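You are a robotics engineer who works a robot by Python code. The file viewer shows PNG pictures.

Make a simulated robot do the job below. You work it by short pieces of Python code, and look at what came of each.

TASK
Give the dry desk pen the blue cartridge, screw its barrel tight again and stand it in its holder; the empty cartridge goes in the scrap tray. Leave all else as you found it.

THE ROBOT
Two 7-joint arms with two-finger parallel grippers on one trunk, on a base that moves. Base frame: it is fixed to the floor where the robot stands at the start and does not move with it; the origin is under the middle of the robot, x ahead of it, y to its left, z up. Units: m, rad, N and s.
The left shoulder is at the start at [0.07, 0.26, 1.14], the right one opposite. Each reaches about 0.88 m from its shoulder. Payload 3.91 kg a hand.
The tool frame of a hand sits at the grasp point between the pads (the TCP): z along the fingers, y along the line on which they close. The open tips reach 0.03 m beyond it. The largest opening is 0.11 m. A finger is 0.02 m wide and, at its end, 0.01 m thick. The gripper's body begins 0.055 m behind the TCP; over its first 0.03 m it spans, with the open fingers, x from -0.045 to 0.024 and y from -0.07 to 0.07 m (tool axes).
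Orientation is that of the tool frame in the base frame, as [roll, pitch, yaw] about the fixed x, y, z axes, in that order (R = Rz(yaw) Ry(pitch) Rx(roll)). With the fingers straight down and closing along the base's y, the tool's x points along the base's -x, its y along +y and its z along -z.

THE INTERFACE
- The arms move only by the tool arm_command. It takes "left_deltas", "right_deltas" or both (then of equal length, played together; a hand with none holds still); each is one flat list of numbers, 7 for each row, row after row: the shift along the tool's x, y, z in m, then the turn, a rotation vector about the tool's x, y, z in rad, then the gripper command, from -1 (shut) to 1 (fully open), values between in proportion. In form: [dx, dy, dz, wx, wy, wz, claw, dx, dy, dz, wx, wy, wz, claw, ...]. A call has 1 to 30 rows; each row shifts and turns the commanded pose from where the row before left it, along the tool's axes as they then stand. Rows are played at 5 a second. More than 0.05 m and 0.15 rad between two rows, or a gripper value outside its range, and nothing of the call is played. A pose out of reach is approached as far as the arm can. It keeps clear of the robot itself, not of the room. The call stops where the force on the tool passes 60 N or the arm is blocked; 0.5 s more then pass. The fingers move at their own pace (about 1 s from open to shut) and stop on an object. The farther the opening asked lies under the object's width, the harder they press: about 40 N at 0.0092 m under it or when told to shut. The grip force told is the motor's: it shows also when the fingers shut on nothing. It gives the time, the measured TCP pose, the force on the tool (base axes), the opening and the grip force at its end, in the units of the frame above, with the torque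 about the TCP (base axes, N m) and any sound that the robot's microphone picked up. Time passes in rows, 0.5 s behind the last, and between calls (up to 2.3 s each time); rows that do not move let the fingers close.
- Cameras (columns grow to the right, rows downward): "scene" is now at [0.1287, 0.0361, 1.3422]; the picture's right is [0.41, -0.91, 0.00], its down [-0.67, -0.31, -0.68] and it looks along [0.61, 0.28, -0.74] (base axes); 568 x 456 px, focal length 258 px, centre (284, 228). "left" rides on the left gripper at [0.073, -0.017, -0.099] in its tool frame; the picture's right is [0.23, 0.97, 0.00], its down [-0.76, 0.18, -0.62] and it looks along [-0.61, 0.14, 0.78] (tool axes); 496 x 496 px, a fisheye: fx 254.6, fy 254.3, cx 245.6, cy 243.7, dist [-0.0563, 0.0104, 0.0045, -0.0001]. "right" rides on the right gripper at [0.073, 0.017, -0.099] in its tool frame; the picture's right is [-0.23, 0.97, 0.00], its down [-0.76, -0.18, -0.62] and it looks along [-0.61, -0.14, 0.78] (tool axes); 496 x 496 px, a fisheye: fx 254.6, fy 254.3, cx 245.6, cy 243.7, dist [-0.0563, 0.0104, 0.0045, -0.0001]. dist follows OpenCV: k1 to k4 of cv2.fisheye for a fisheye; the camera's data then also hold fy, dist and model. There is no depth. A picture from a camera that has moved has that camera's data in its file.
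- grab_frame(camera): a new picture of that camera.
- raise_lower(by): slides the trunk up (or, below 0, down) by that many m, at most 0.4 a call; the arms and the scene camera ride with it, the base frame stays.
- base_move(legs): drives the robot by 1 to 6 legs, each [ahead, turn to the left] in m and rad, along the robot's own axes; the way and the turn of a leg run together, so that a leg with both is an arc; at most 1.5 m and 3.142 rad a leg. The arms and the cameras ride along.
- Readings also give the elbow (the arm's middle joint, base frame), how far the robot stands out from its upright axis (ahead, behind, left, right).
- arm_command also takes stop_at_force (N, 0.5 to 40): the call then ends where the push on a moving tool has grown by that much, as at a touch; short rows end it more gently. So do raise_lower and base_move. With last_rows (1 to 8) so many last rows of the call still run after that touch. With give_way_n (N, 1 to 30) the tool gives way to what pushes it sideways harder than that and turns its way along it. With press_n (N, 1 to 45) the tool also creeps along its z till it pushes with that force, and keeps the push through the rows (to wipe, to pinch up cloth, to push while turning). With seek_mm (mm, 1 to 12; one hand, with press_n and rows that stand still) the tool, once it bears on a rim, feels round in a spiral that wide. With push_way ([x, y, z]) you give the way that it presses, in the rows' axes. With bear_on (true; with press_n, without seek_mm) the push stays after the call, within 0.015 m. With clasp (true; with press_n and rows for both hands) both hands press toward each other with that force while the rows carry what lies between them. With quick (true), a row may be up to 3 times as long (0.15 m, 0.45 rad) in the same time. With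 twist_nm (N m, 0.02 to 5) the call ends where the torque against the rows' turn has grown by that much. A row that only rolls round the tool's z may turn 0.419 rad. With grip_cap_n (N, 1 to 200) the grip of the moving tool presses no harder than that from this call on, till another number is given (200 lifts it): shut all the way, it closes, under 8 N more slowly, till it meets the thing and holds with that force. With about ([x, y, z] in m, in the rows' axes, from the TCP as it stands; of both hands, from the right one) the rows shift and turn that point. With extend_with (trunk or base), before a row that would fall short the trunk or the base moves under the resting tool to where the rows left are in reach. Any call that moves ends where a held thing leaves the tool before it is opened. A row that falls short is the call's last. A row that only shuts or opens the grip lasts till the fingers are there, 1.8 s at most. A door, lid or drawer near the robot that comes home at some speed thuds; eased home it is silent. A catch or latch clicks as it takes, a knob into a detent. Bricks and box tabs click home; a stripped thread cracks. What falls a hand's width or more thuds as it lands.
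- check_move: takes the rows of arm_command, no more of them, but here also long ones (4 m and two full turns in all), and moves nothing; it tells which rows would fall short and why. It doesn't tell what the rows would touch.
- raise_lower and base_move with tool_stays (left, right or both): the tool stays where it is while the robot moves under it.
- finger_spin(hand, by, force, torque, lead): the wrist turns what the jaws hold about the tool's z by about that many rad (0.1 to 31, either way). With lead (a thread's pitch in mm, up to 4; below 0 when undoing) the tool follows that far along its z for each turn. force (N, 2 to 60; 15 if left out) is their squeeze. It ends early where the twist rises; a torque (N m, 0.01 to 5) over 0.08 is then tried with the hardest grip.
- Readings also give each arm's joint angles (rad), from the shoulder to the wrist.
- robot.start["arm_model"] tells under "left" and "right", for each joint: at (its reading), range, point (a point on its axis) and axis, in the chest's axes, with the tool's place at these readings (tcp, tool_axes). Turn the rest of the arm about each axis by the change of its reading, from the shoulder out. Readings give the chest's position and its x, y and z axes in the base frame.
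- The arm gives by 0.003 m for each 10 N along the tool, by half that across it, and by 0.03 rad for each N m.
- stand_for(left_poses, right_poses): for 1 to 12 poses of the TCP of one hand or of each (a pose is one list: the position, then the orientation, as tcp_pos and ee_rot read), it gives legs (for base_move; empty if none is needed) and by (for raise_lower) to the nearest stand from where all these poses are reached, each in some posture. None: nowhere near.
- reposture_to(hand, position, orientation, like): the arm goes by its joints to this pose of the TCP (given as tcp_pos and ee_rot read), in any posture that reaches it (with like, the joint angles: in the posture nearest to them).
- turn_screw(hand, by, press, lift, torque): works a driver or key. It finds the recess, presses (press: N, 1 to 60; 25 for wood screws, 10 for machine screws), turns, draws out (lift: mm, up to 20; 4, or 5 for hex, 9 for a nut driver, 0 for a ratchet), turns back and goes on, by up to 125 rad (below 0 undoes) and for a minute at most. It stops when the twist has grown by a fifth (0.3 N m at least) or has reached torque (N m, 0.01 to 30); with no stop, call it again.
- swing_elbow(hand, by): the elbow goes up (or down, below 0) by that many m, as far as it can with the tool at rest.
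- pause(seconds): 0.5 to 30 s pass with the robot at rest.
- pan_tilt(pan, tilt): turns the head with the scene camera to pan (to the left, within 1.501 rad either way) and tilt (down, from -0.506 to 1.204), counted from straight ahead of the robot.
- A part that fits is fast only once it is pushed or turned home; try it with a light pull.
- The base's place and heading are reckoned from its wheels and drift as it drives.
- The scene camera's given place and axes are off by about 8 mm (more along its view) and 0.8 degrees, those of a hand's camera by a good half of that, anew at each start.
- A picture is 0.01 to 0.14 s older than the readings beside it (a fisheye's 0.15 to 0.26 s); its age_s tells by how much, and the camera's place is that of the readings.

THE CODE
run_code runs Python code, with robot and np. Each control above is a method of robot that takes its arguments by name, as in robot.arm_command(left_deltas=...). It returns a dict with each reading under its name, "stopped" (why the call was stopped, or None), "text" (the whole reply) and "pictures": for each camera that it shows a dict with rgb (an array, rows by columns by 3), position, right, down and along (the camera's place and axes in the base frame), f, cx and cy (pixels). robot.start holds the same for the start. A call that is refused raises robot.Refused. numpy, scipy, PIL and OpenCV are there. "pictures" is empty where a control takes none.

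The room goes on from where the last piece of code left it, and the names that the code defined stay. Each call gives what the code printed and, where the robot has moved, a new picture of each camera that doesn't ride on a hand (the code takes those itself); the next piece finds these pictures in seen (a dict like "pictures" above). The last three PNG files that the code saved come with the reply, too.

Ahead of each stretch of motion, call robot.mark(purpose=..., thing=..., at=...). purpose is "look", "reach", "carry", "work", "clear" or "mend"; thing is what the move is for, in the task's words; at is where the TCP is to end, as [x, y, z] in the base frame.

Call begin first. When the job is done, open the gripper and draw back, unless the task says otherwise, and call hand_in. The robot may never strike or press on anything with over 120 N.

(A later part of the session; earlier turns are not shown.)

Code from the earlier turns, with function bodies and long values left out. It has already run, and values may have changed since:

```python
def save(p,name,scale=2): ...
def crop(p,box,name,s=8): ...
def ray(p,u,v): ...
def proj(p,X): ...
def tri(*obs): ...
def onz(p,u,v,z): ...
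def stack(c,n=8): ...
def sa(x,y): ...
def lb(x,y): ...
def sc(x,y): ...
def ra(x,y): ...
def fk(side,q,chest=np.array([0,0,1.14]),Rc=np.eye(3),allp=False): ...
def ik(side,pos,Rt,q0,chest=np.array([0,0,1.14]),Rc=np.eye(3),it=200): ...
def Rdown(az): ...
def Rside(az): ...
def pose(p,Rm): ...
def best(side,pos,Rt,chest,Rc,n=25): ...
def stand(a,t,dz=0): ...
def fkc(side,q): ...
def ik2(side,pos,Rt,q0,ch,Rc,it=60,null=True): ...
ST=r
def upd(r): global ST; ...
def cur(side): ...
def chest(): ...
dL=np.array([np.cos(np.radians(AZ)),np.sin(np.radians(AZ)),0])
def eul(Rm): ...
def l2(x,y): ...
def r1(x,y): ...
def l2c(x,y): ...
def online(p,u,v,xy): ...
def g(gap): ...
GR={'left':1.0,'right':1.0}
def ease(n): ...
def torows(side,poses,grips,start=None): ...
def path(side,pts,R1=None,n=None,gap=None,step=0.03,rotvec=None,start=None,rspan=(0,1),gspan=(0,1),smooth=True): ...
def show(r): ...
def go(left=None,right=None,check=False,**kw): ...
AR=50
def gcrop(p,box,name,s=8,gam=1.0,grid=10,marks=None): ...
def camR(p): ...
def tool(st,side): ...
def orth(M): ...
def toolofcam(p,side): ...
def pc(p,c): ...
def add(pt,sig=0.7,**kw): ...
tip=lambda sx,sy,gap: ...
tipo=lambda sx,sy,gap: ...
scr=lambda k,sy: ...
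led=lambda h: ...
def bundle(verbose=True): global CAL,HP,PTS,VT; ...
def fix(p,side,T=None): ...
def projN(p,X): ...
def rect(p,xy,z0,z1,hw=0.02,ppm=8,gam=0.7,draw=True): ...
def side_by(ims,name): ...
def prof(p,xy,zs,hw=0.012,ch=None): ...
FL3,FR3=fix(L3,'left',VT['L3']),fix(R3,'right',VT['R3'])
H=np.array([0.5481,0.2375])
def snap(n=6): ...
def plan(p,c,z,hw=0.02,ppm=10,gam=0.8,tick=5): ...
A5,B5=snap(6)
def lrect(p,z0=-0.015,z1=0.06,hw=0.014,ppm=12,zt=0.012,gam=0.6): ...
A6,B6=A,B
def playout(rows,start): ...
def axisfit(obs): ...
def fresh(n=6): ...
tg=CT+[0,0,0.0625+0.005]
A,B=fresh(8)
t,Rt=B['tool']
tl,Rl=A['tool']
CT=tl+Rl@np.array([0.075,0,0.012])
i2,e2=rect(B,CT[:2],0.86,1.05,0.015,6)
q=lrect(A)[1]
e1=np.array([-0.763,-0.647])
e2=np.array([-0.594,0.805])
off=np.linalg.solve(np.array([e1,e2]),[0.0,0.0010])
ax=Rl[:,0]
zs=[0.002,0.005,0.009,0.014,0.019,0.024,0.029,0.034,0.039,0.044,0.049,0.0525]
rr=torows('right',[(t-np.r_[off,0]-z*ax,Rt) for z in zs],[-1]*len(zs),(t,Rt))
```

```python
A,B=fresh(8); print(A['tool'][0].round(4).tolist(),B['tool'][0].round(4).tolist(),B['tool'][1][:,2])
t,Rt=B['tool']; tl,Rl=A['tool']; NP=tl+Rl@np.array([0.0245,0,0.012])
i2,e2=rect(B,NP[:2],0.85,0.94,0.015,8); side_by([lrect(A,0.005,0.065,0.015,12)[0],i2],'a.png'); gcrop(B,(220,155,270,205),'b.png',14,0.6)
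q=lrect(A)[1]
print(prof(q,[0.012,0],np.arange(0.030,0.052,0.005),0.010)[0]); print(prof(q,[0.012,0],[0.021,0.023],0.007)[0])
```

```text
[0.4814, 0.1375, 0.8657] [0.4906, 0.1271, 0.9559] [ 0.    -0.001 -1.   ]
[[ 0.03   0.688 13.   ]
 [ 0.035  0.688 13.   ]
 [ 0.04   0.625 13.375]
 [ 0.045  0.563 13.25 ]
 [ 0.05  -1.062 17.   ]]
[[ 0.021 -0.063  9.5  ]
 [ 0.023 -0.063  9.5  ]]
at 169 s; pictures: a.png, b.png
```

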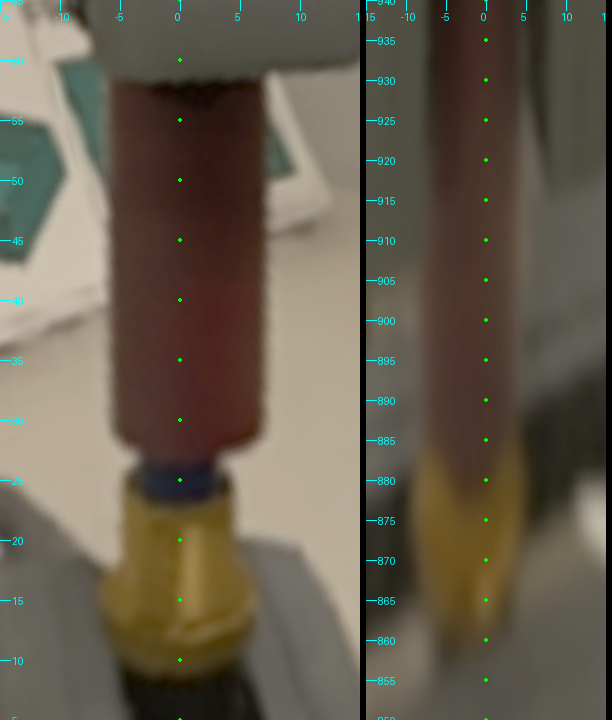

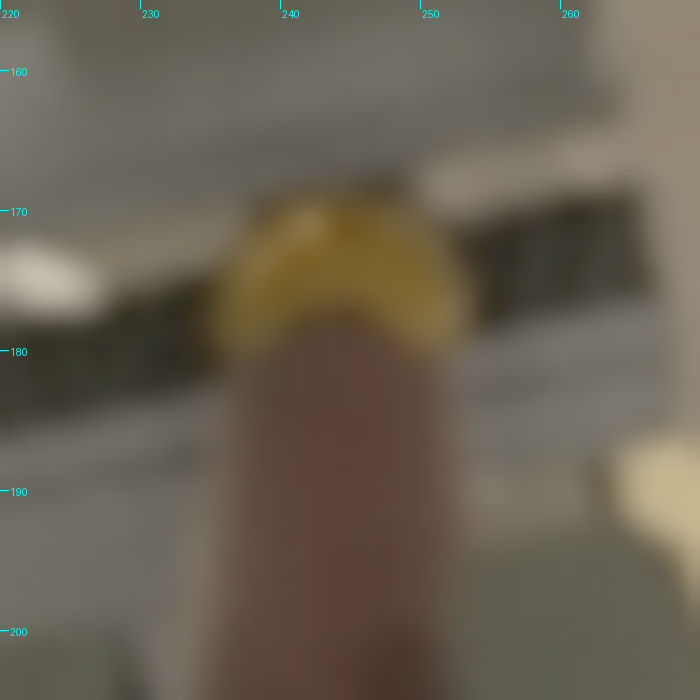

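```python
e1=np.array([-0.763,-0.647]); e2=np.array([-0.594,0.805])
off=np.linalg.solve(np.array([e1,e2]),[0.0006,0.0]); print(off)
zs=[0.0015,0.003,0.0045,0.006,0.0075,0.009,0.0105,0.012]
rr=torows('right',[(t-np.r_[off,z],Rt) for z in zs],[-1]*len(zs),(t,Rt))
robot.mark(purpose='carry',thing='barrel',at=(t-np.r_[off,0.008]).tolist())
r=go(right=rr,stop_at_force=3)
```

```text
[-0. -0.]
left [0.4833, 0.1379, 0.8645] z [0.7671, -0.6415, 0.0028] x [-0.0038, -0.0002, 1.0] F [0.6, 0.2, -1.4] T [-0.02, 0.05, 0.01] gap 0.0094 grip 39.6 q [0.599, 0.312, -1.14, 1.782, -0.115, -0.122, -2.457]
right [0.4907, 0.1288, 0.9472] z [0.0021, -0.0031, -1.0] x [0.6425, 0.7663, -0.001] F [-0.8, -0.9, 0.6] T [-0.02, -0.02, 0.01] gap 0.0128 grip 16.2 q [2.032, 0.262, -2.012, 1.873, -1.141, 0.333, -0.367]
t 171.0 stopped stopped in row 8 (right hand): the force on the tool changed by as much as was asked; the commanded pose now lies on the row's line, as far along as the tool got ["right joints allow a turn about the tool's z of: [3.316, -2.793]", "stopped in row 8 (right hand): the force on the tool changed by as much as was asked; the commanded pose now lies on the row's line, as far along as the tool got"]
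at 171 s; pictures: scene
```

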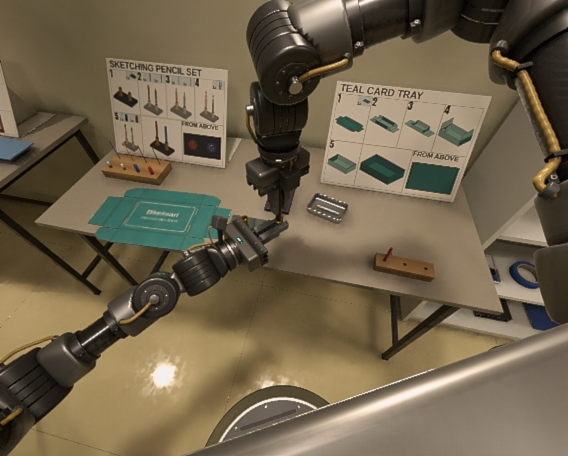

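```python
A,B=fresh(8); print(A['tool'][0].round(4).tolist(),B['tool'][0].round(4).tolist(),B['tool'][1][:,2])
t,Rt=B['tool']; tl,Rl=A['tool']; NP=tl+Rl@np.array([0.0245,0,0.012])
i2,e2=rect(B,NP[:2],0.85,0.94,0.015,8); side_by([lrect(A,0.005,0.065,0.012,12)[0],lrect(A6,0.005,0.065,0.012,12)[0],i2],'a.png')
q=lrect(A)[1]
print(prof(q,[0.012,0],np.arange(0.025,0.047,0.005),0.008)[0])
```

```text
[0.4828, 0.1379, 0.8645] [0.4908, 0.1287, 0.9473] [ 0.001 -0.002 -1.   ]
[[ 0.025 -0.125 13.125]
 [ 0.03  -0.187 13.   ]
 [ 0.035 -0.25  13.375]
 [ 0.04  -0.188 13.5  ]
 [ 0.045 -0.188 13.75 ]]
at 171 s; pictures: a.png
```

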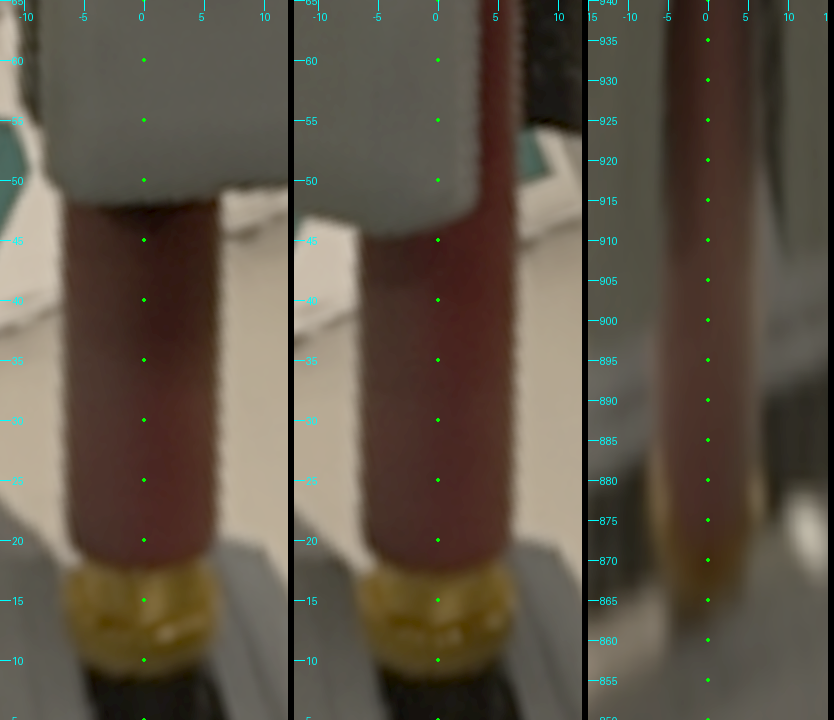

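```python
robot.mark(purpose='work',thing='barrel',at=(t-[0,0,0.0047]).tolist())
r=upd(robot.finger_spin(hand='right',by=24,force=15,torque=0.15,lead=1.5)); show(r)
```

```text
left [0.4832, 0.138, 0.8644] z [0.7671, -0.6415, 0.0025] x [-0.0037, -0.0006, 1.0] F [-0.4, -0.5, -0.8] T [0.0, -0.03, -0.01] gap 0.0095 grip 39.7 q [0.599, 0.312, -1.141, 1.782, -0.115, -0.12, -2.459]
right [0.4915, 0.1299, 0.9427] z [-0.0168, -0.0005, -0.9999] x [0.8789, 0.4767, -0.015] F [-0.6, -0.8, -0.7] T [-0.02, -0.04, 0.0] gap 0.0219 grip 0.1 q [1.843, 0.311, -1.733, 1.824, -1.426, 0.248, -0.065]
t 244.1 stopped the twist at the wrist rose to the torque asked for ['fingers rolled: 19.199', 'strokes: 9', 'stopped: the twist at the wrist rose to the torque asked for']
at 244 s; pictures: scene
```

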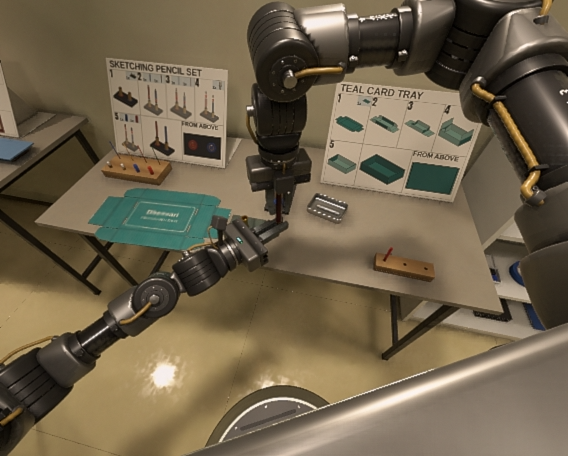

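```python
A,B=fresh(8); print(A['tool'][0].round(4).tolist(),B['tool'][0].round(4).tolist(),B['tool'][1][:,2])
t,Rt=B['tool']; tl,Rl=A['tool']
side_by([lrect(A,-0.03,0.06,0.012,11)[0],lrect(A5,-0.03,0.06,0.012,11)[0]],'a.png'); gcrop(B,(170,130,320,300),'b.png',5,0.6)
```

```text
[0.4828, 0.138, 0.8644] [0.4919, 0.1294, 0.9435] [-0.016 -0.002 -1.   ]
at 244 s; pictures: a.png, b.png
```

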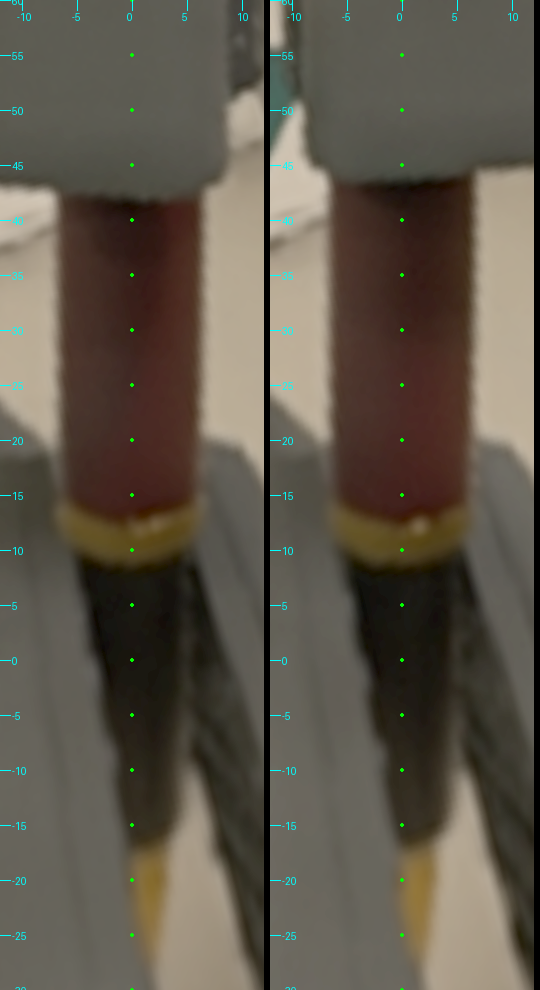

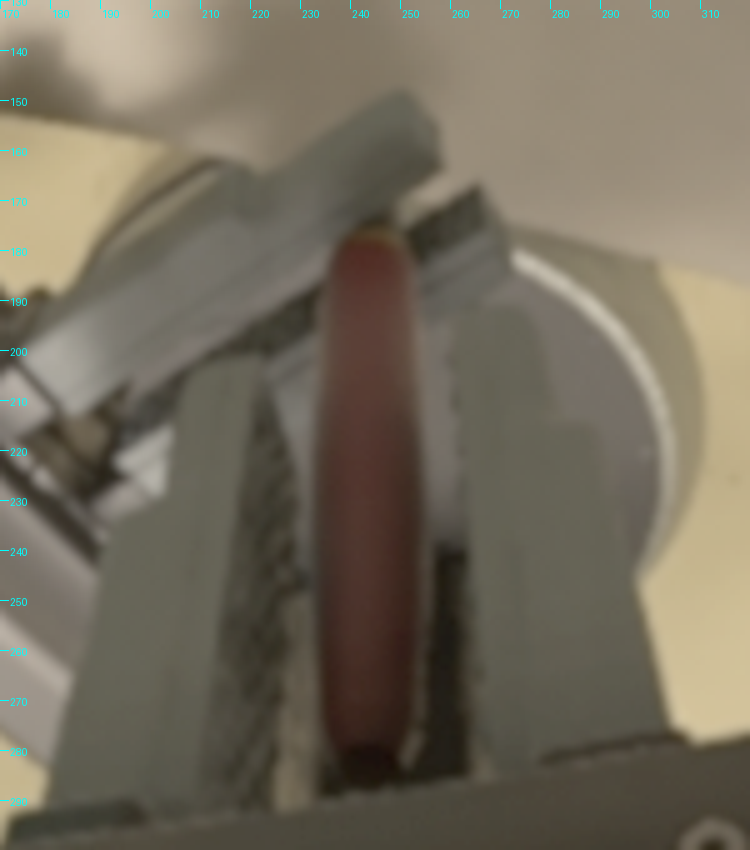

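```python
GR['right']=g(0.0219)
azR=np.degrees(np.arctan2(Rt[1,0],Rt[0,0])); print(azR)
PA=tl+Rl@np.array([t[2]-tl[2],0,0.012]); print(PA)
robot.mark(purpose='reach',thing='desk pen',at=PA.tolist())
rr=torows('right',[(PA,Rdown(azR)),(PA,Rdown(azR))],[GR['right'],-1],(t,Rt))
rr[1,:6]=0
r=go(right=rr,grip_cap_n=18)
assert 0.011<ST['right_finger_gap']<0.014
tgL=tl-0.105*dL+[0,0,0.025]
robot.mark(purpose='clear',thing='desk pen',at=tgL.tolist())
GR['left']=g(0.04)
rl=np.r_[[[0,0,0,0,0,0,g(0.04)]],path('left',[tl-0.04*dL+[0,0,0.002],tgL],None,n=8,start=A['tool'])]
r=go(left=rl)
```

```text
28.48036240450064
[0.492 0.13  0.944]
left [0.4829, 0.1383, 0.8644] z [0.7683, -0.6401, 0.0032] x [-0.0038, 0.0005, 1.0] F [-0.5, 1.3, -1.0] T [-0.04, -0.03, -0.01] gap 0.0095 grip 40.0 q [0.597, 0.314, -1.14, 1.782, -0.113, -0.119, -2.459]
right [0.49, 0.1294, 0.9429] z [-0.0019, -0.0028, -1.0] x [0.8781, 0.4785, -0.003] F [0.1, -0.7, 0.6] T [-0.02, 0.05, -0.07] gap 0.0129 grip 17.2 q [1.868, 0.302, -1.766, 1.838, -1.396, 0.246, -0.045]
t 245.1 stopped None ["right joints allow a turn about the tool's z of: [2.967, -2.967]"]
left [0.4013, 0.2047, 0.8899] z [0.7657, -0.6431, 0.0043] x [-0.0047, 0.0011, 1.0] F [0.1, 0.3, 0.1] T [-0.01, 0.01, -0.02] gap 0.0396 grip 0.0 q [0.532, 0.59, -1.086, 2.072, -0.124, -0.127, -2.382]
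right [0.4903, 0.1294, 0.9426] z [-0.0019, -0.0028, -1.0] x [0.879, 0.4768, -0.003] F [-0.6, 0.2, 0.1] T [-0.01, -0.01, -0.02] gap 0.0129 grip 17.2 q [1.866, 0.304, -1.766, 1.838, -1.396, 0.246, -0.047]
t 247.8 stopped None ["left joints allow a turn about the tool's z of: [0.698, -5.411]"]
at 248 s; pictures: scene
```

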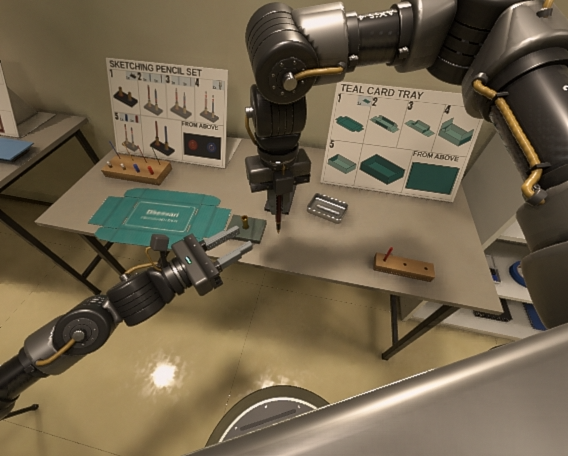

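```python
A,B=fresh(8); print(A['tool'][0].round(4).tolist(),B['tool'][0].round(4).tolist(),B['tool'][1][:,2])
t,Rt=B['tool']
i1,e1=rect(A,t[:2],0.815,0.93,0.018,8); i2,e2=rect(B,t[:2],0.815,0.99,0.018,5); side_by([i1,i2],'a.png'); print(e1,e2)
side_by([plan(A,H,0.7962,0.016,12),plan(B,H,0.7962,0.016,12)],'b.png'); save(A,'c.png')
```

```text
[0.4004, 0.2054, 0.8899] [0.4909, 0.1299, 0.9435] [-0.002 -0.002 -1.   ]
[-0.704 -0.71   0.   ] [-0.26   0.966  0.   ]
at 248 s; pictures: a.png, b.png, c.png
```

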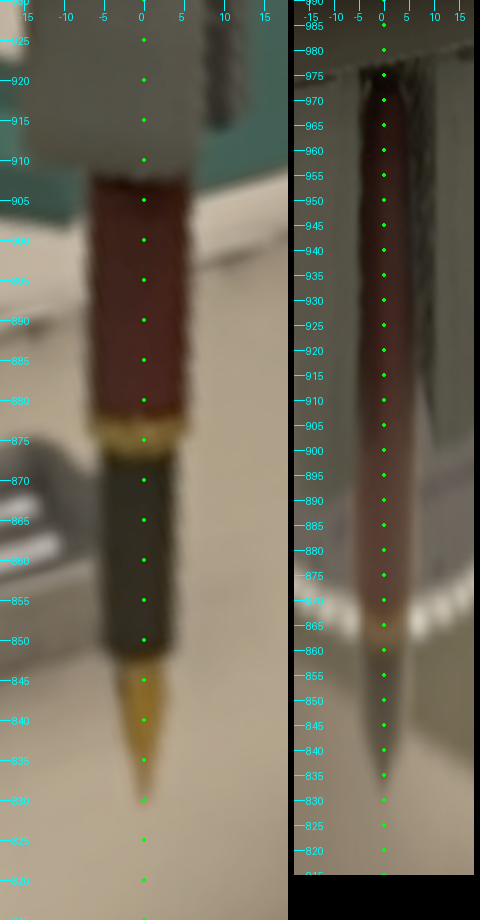

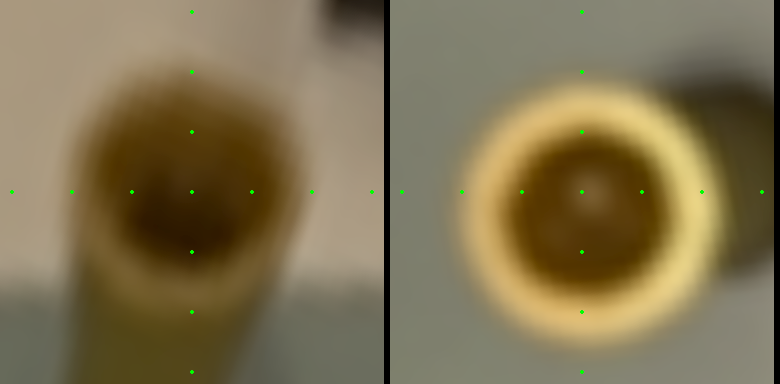

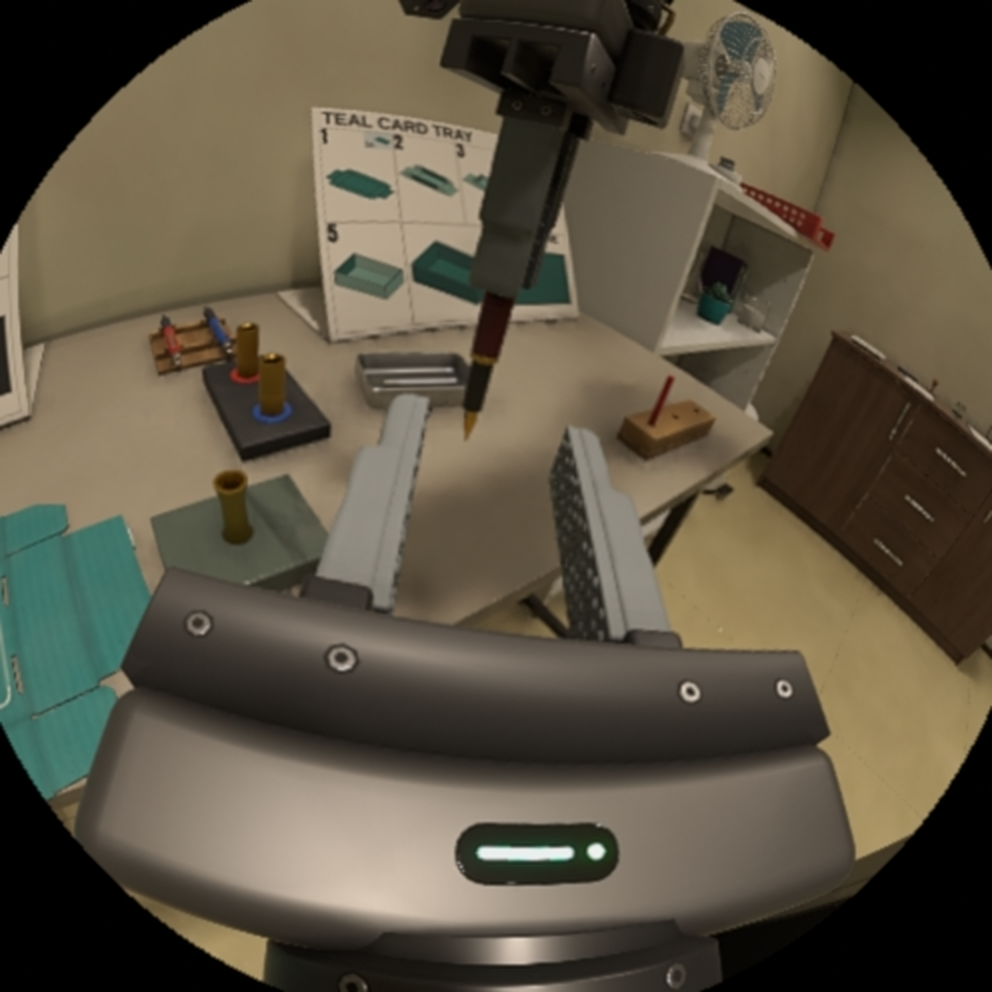

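```python
tg=np.array([0.5472,0.2371,0.913])
robot.mark(purpose='carry',thing='desk pen',at=tg.tolist())
rr=path('right',[[0.53,0.205,0.94],[0.546,0.235,0.926],tg],Rdown(azR),n=11,start=B['tool'])
r=go(right=rr)
```

```text
left [0.4016, 0.2046, 0.8903] z [0.7683, -0.6401, 0.0059] x [-0.0067, 0.0012, 1.0] F [0.6, -0.5, -0.6] T [-0.03, 0.01, 0.0] gap 0.0396 grip 0.1 q [0.534, 0.59, -1.086, 2.073, -0.124, -0.129, -2.381]
right [0.5469, 0.2361, 0.9125] z [-0.0019, -0.0028, -1.0] x [0.879, 0.4768, -0.003] F [-1.0, -0.1, 0.3] T [0.04, 0.01, 0.02] gap 0.0129 grip 17.4 q [1.876, -0.019, -2.07, 1.239, -1.187, 0.452, -0.309]
t 250.6 stopped None ["right joints allow a turn about the tool's z of: [3.316, -2.967]"]
at 251 s; pictures: scene
```

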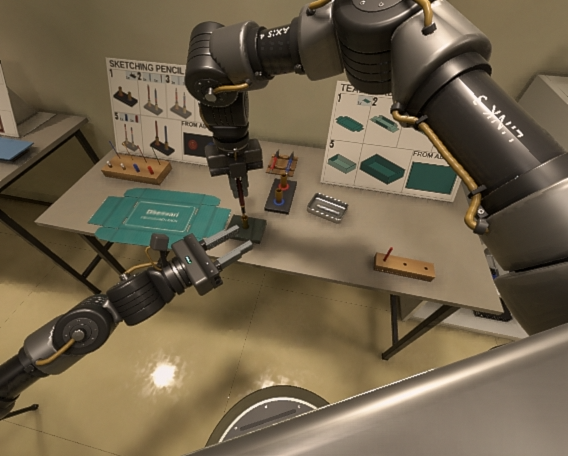

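```python
A,B=fresh(8); print(A['tool'][0].round(4).tolist(),B['tool'][0].round(4).tolist(),B['tool'][1][:,2])
t,Rt=B['tool']
i1,e1=rect(A,H,0.75,0.87,0.018,8); i2,e2=rect(B,H,0.75,0.87,0.018,8); side_by([i1,i2],'a.png'); print(e1,e2)
gcrop(B,(220,140,270,195),'b.png',14,0.6,marks=[proj(B,t+Rt@[0,0,0.1168])])
```

```text
[0.4007, 0.2053, 0.8903] [0.5474, 0.2364, 0.9126] [-0.001 -0.002 -1.   ]
[-0.204 -0.979  0.   ] [-0.249  0.968  0.   ]
at 251 s; pictures: a.png, b.png
```

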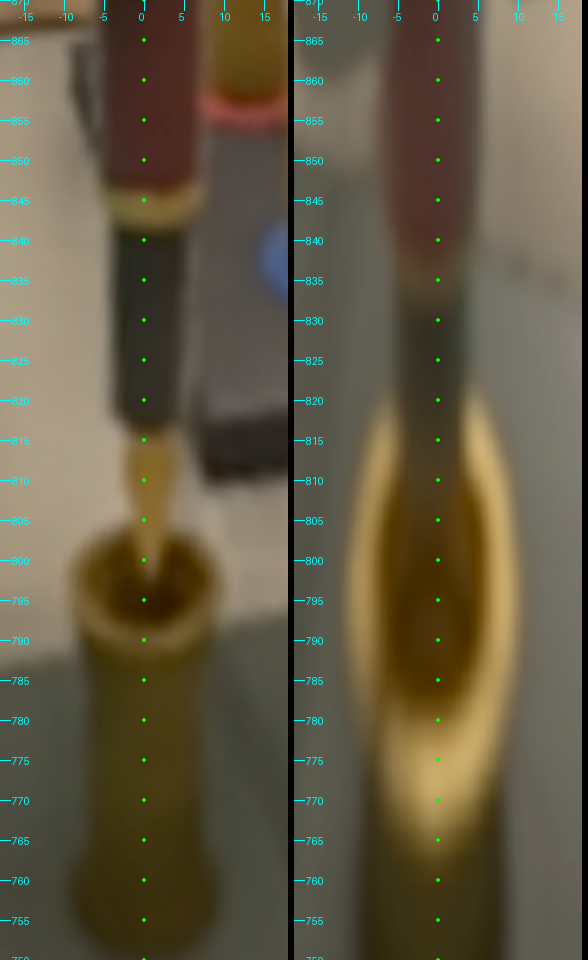

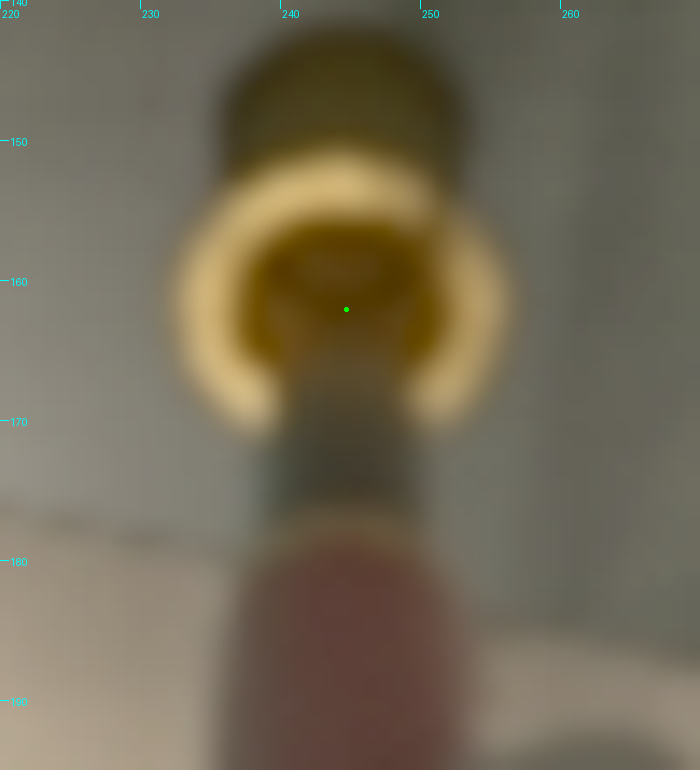

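```python
zs=[0.004,0.009,0.014,0.019,0.024,0.028,0.031,0.033,0.0345,0.036,0.0375,0.039]
rr=torows('right',[(t+[0,0.0004,-z],Rt) for z in zs],[-1]*len(zs),(t,Rt))
robot.mark(purpose='carry',thing='desk pen',at=[0.5474,0.2368,0.877])
r=go(right=rr,stop_at_force=2.5)
```

```text
left [0.4016, 0.2046, 0.8902] z [0.7677, -0.6408, 0.0042] x [-0.0047, 0.001, 1.0] F [0.9, 0.4, 0.2] T [0.01, -0.01, 0.01] gap 0.0396 grip 0.0 q [0.534, 0.59, -1.086, 2.073, -0.124, -0.129, -2.381]
right [0.5471, 0.2374, 0.8774] z [-0.0019, -0.0028, -1.0] x [0.879, 0.4768, -0.003] F [0.3, -0.9, 0.2] T [-0.03, 0.01, 0.01] gap 0.0129 grip 17.6 q [1.812, -0.026, -2.089, 1.22, -1.155, 0.403, -0.309]
t 253.4 stopped stopped in row 12 (right hand): the force on the tool changed by as much as was asked; the commanded pose now lies on the row's line, as far along as the tool got ["right joints allow a turn about the tool's z of: [3.491, -2.967]", "stopped in row 12 (right hand): the force on the tool changed by as much as was asked; the commanded pose now lies on the row's line, as far along as the tool got"]
at 253 s; pictures: scene
```

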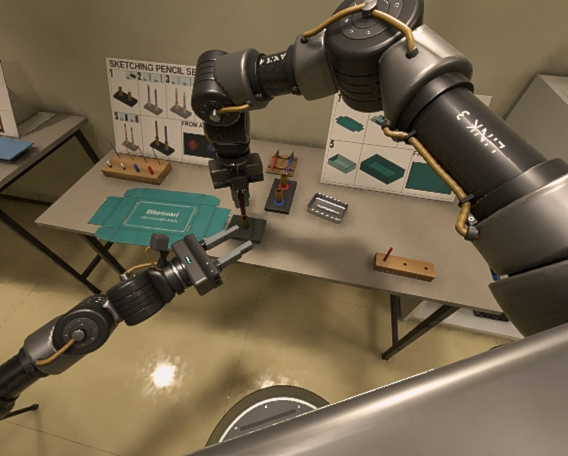

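```python
A,B=fresh(8); print(A['tool'][0].round(4).tolist(),B['tool'][0].round(4).tolist(),B['tool'][1][:,2])
t,Rt=B['tool']
i1,e1=rect(A,H,0.75,0.85,0.018,8); i2,e2=rect(FL3,H,0.75,0.85,0.018,8); side_by([i1,i2],'a.png')
```

```text
[0.4007, 0.2053, 0.8902] [0.5473, 0.2379, 0.8768] [-0.002 -0.003 -1.   ]
at 253 s; pictures: a.png
```

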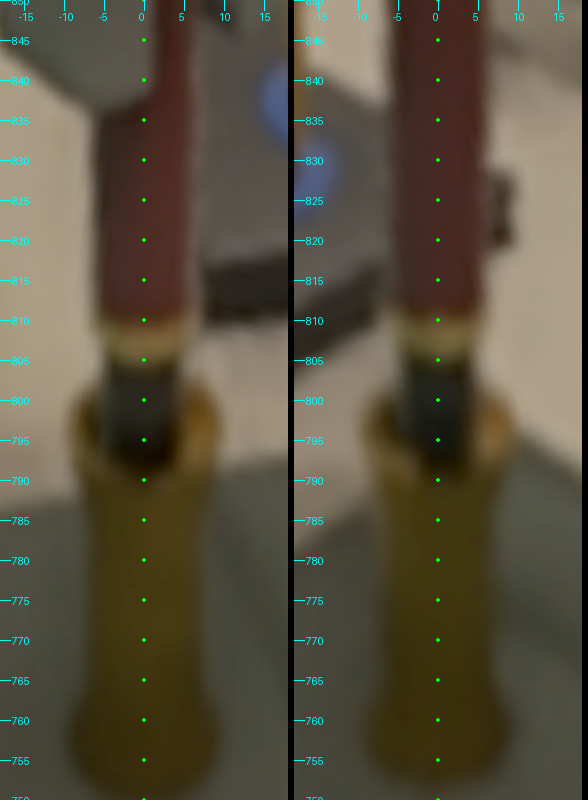

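```python
tg=np.array([0.51,0.11,1.04])
robot.mark(purpose='clear',thing='desk pen',at=tg.tolist())
GR['right']=g(0.04)
rr=np.r_[[[0,0,0,0,0,0,g(0.04)]],path('right',[t+[0,0,0.04],t+[0,0,0.085],[0.535,0.195,1.015],tg],None,n=12,start=B['tool'],gap=0.08,gspan=(0.3,1))]
r=go(right=rr)
```

```text
left [0.4017, 0.2045, 0.8903] z [0.7677, -0.6408, 0.005] x [-0.0057, 0.0009, 1.0] F [0.7, 0.2, -0.2] T [-0.02, -0.02, 0.01] gap 0.0396 grip 0.1 q [0.536, 0.59, -1.084, 2.073, -0.126, -0.129, -2.381]
right [0.5089, 0.1104, 1.0387] z [0.0048, -0.0004, -1.0] x [0.879, 0.4768, 0.004] F [0.3, 0.3, -0.4] T [0.0, -0.05, 0.0] gap 0.0799 grip 0.1 q [2.206, 0.319, -1.974, 1.826, -1.241, 0.531, -0.105]
t 256.9 stopped None ["right joints allow a turn about the tool's z of: [3.142, -2.967]"]
at 257 s; pictures: scene
```

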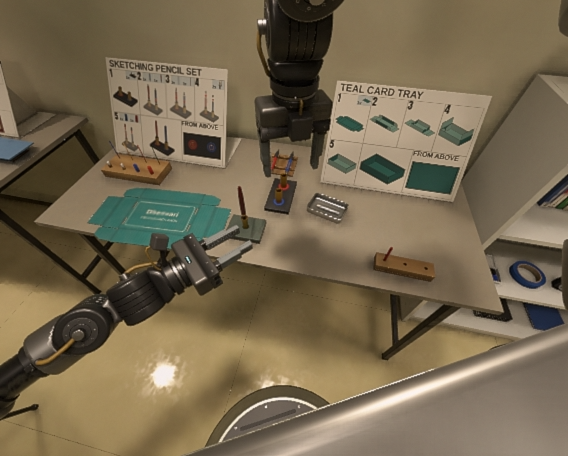

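```python
A,B=fresh(8)
save(A,'a.png'); save(B,'b.png')
i1,e1=rect(A,H,0.75,0.92,0.018,5); i2,e2=rect(FL3,H,0.75,0.92,0.018,5); side_by([i1,i2,plan(B,[0.68,0.0235],0.745,0.07,4,tick=70)],'c.png')
```

```text
at 257 s; pictures: a.png, b.png, c.png
```

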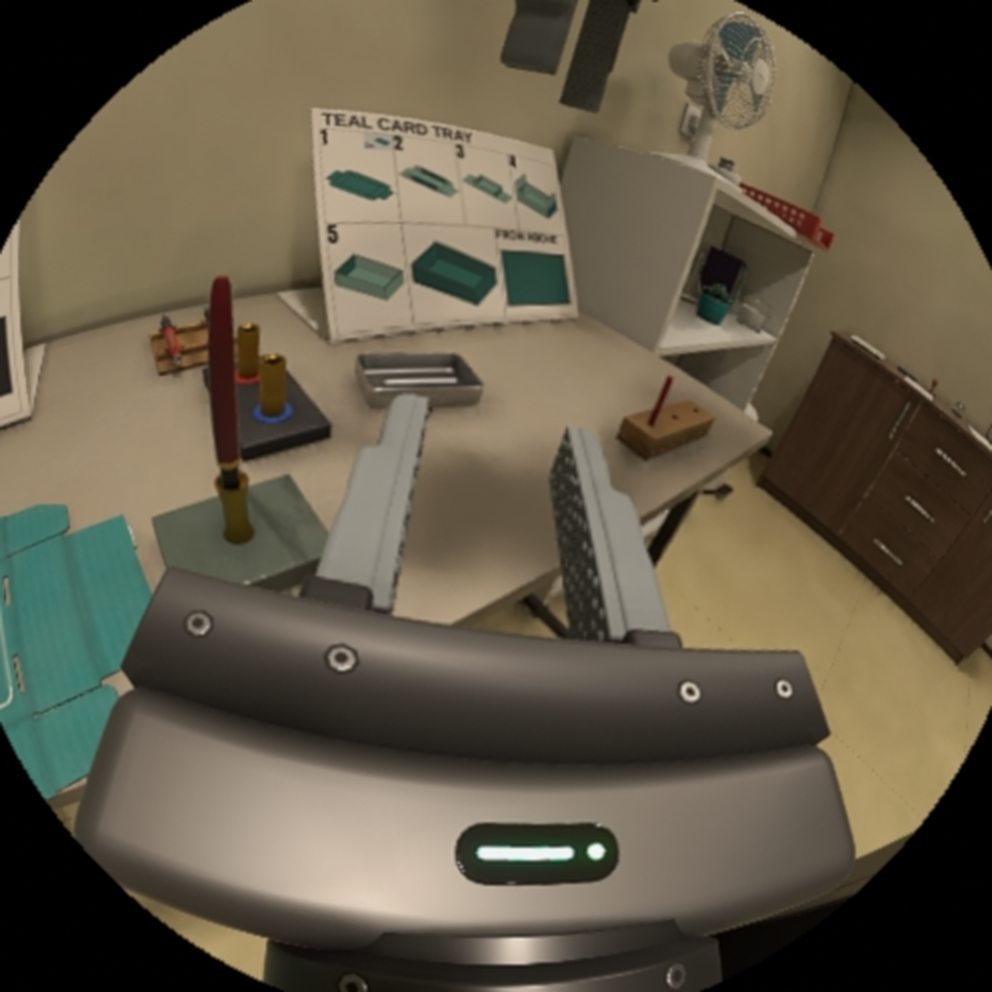

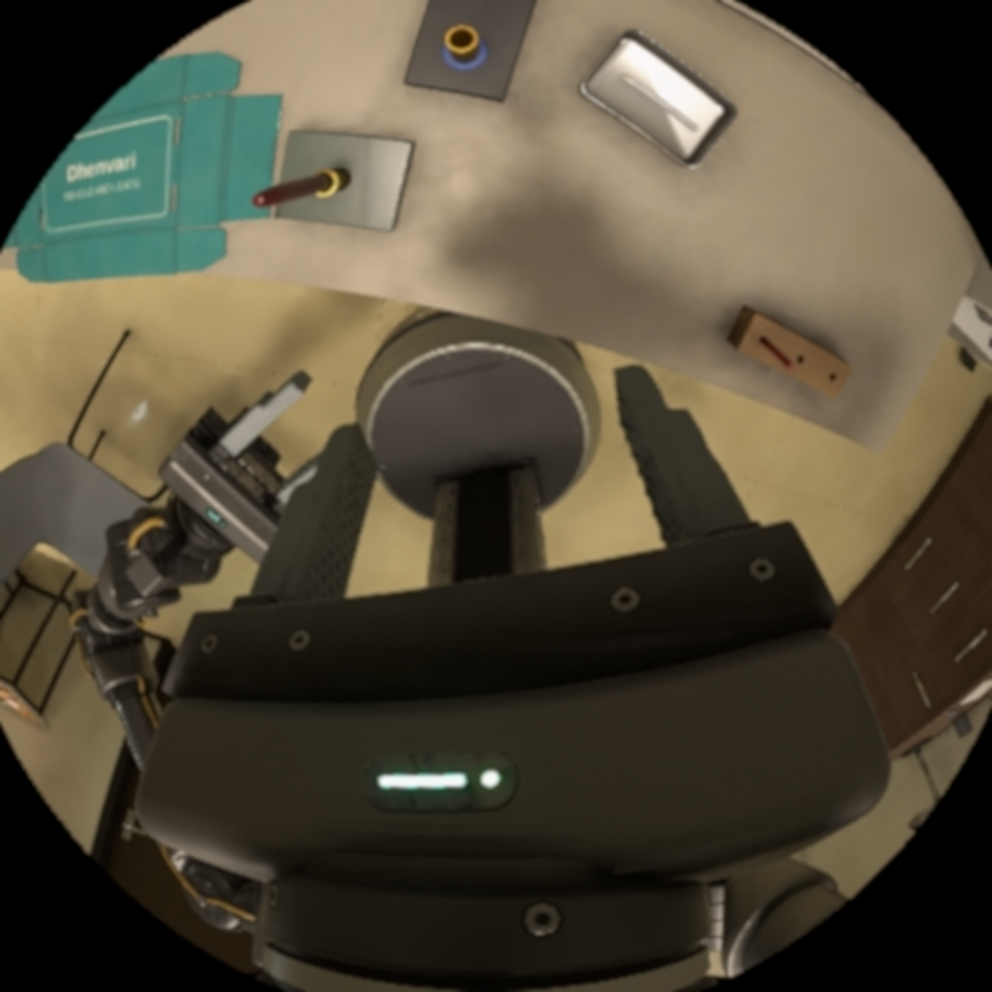

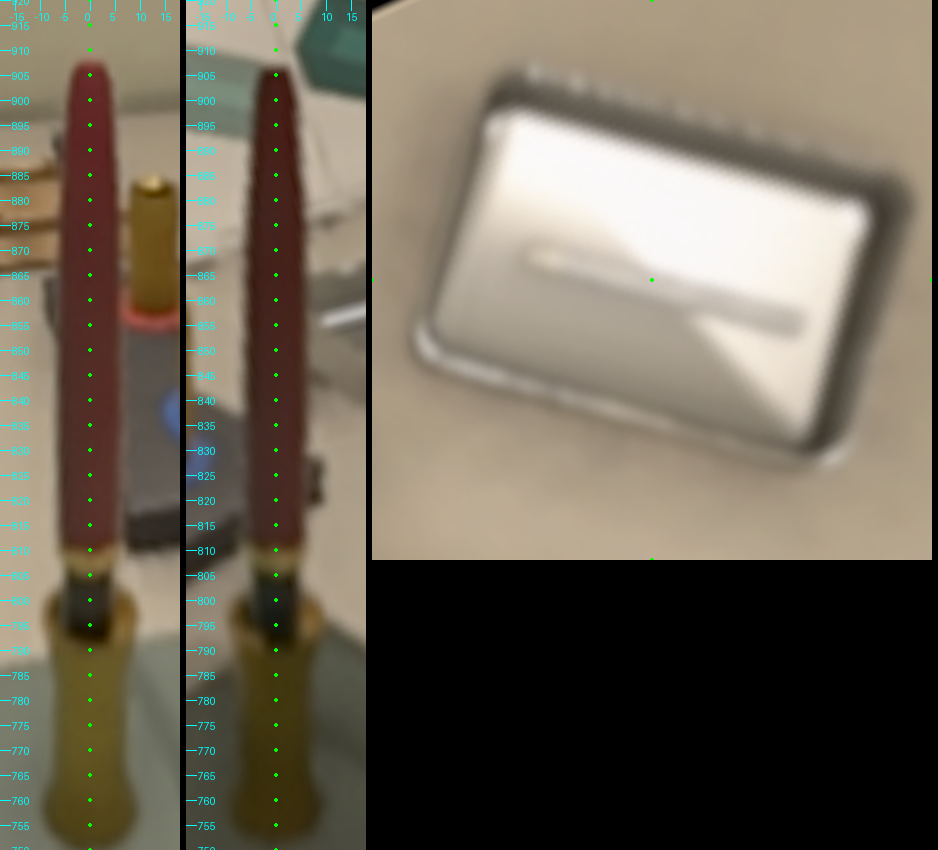

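Request:
hand_in()

```text
Handed in.
```

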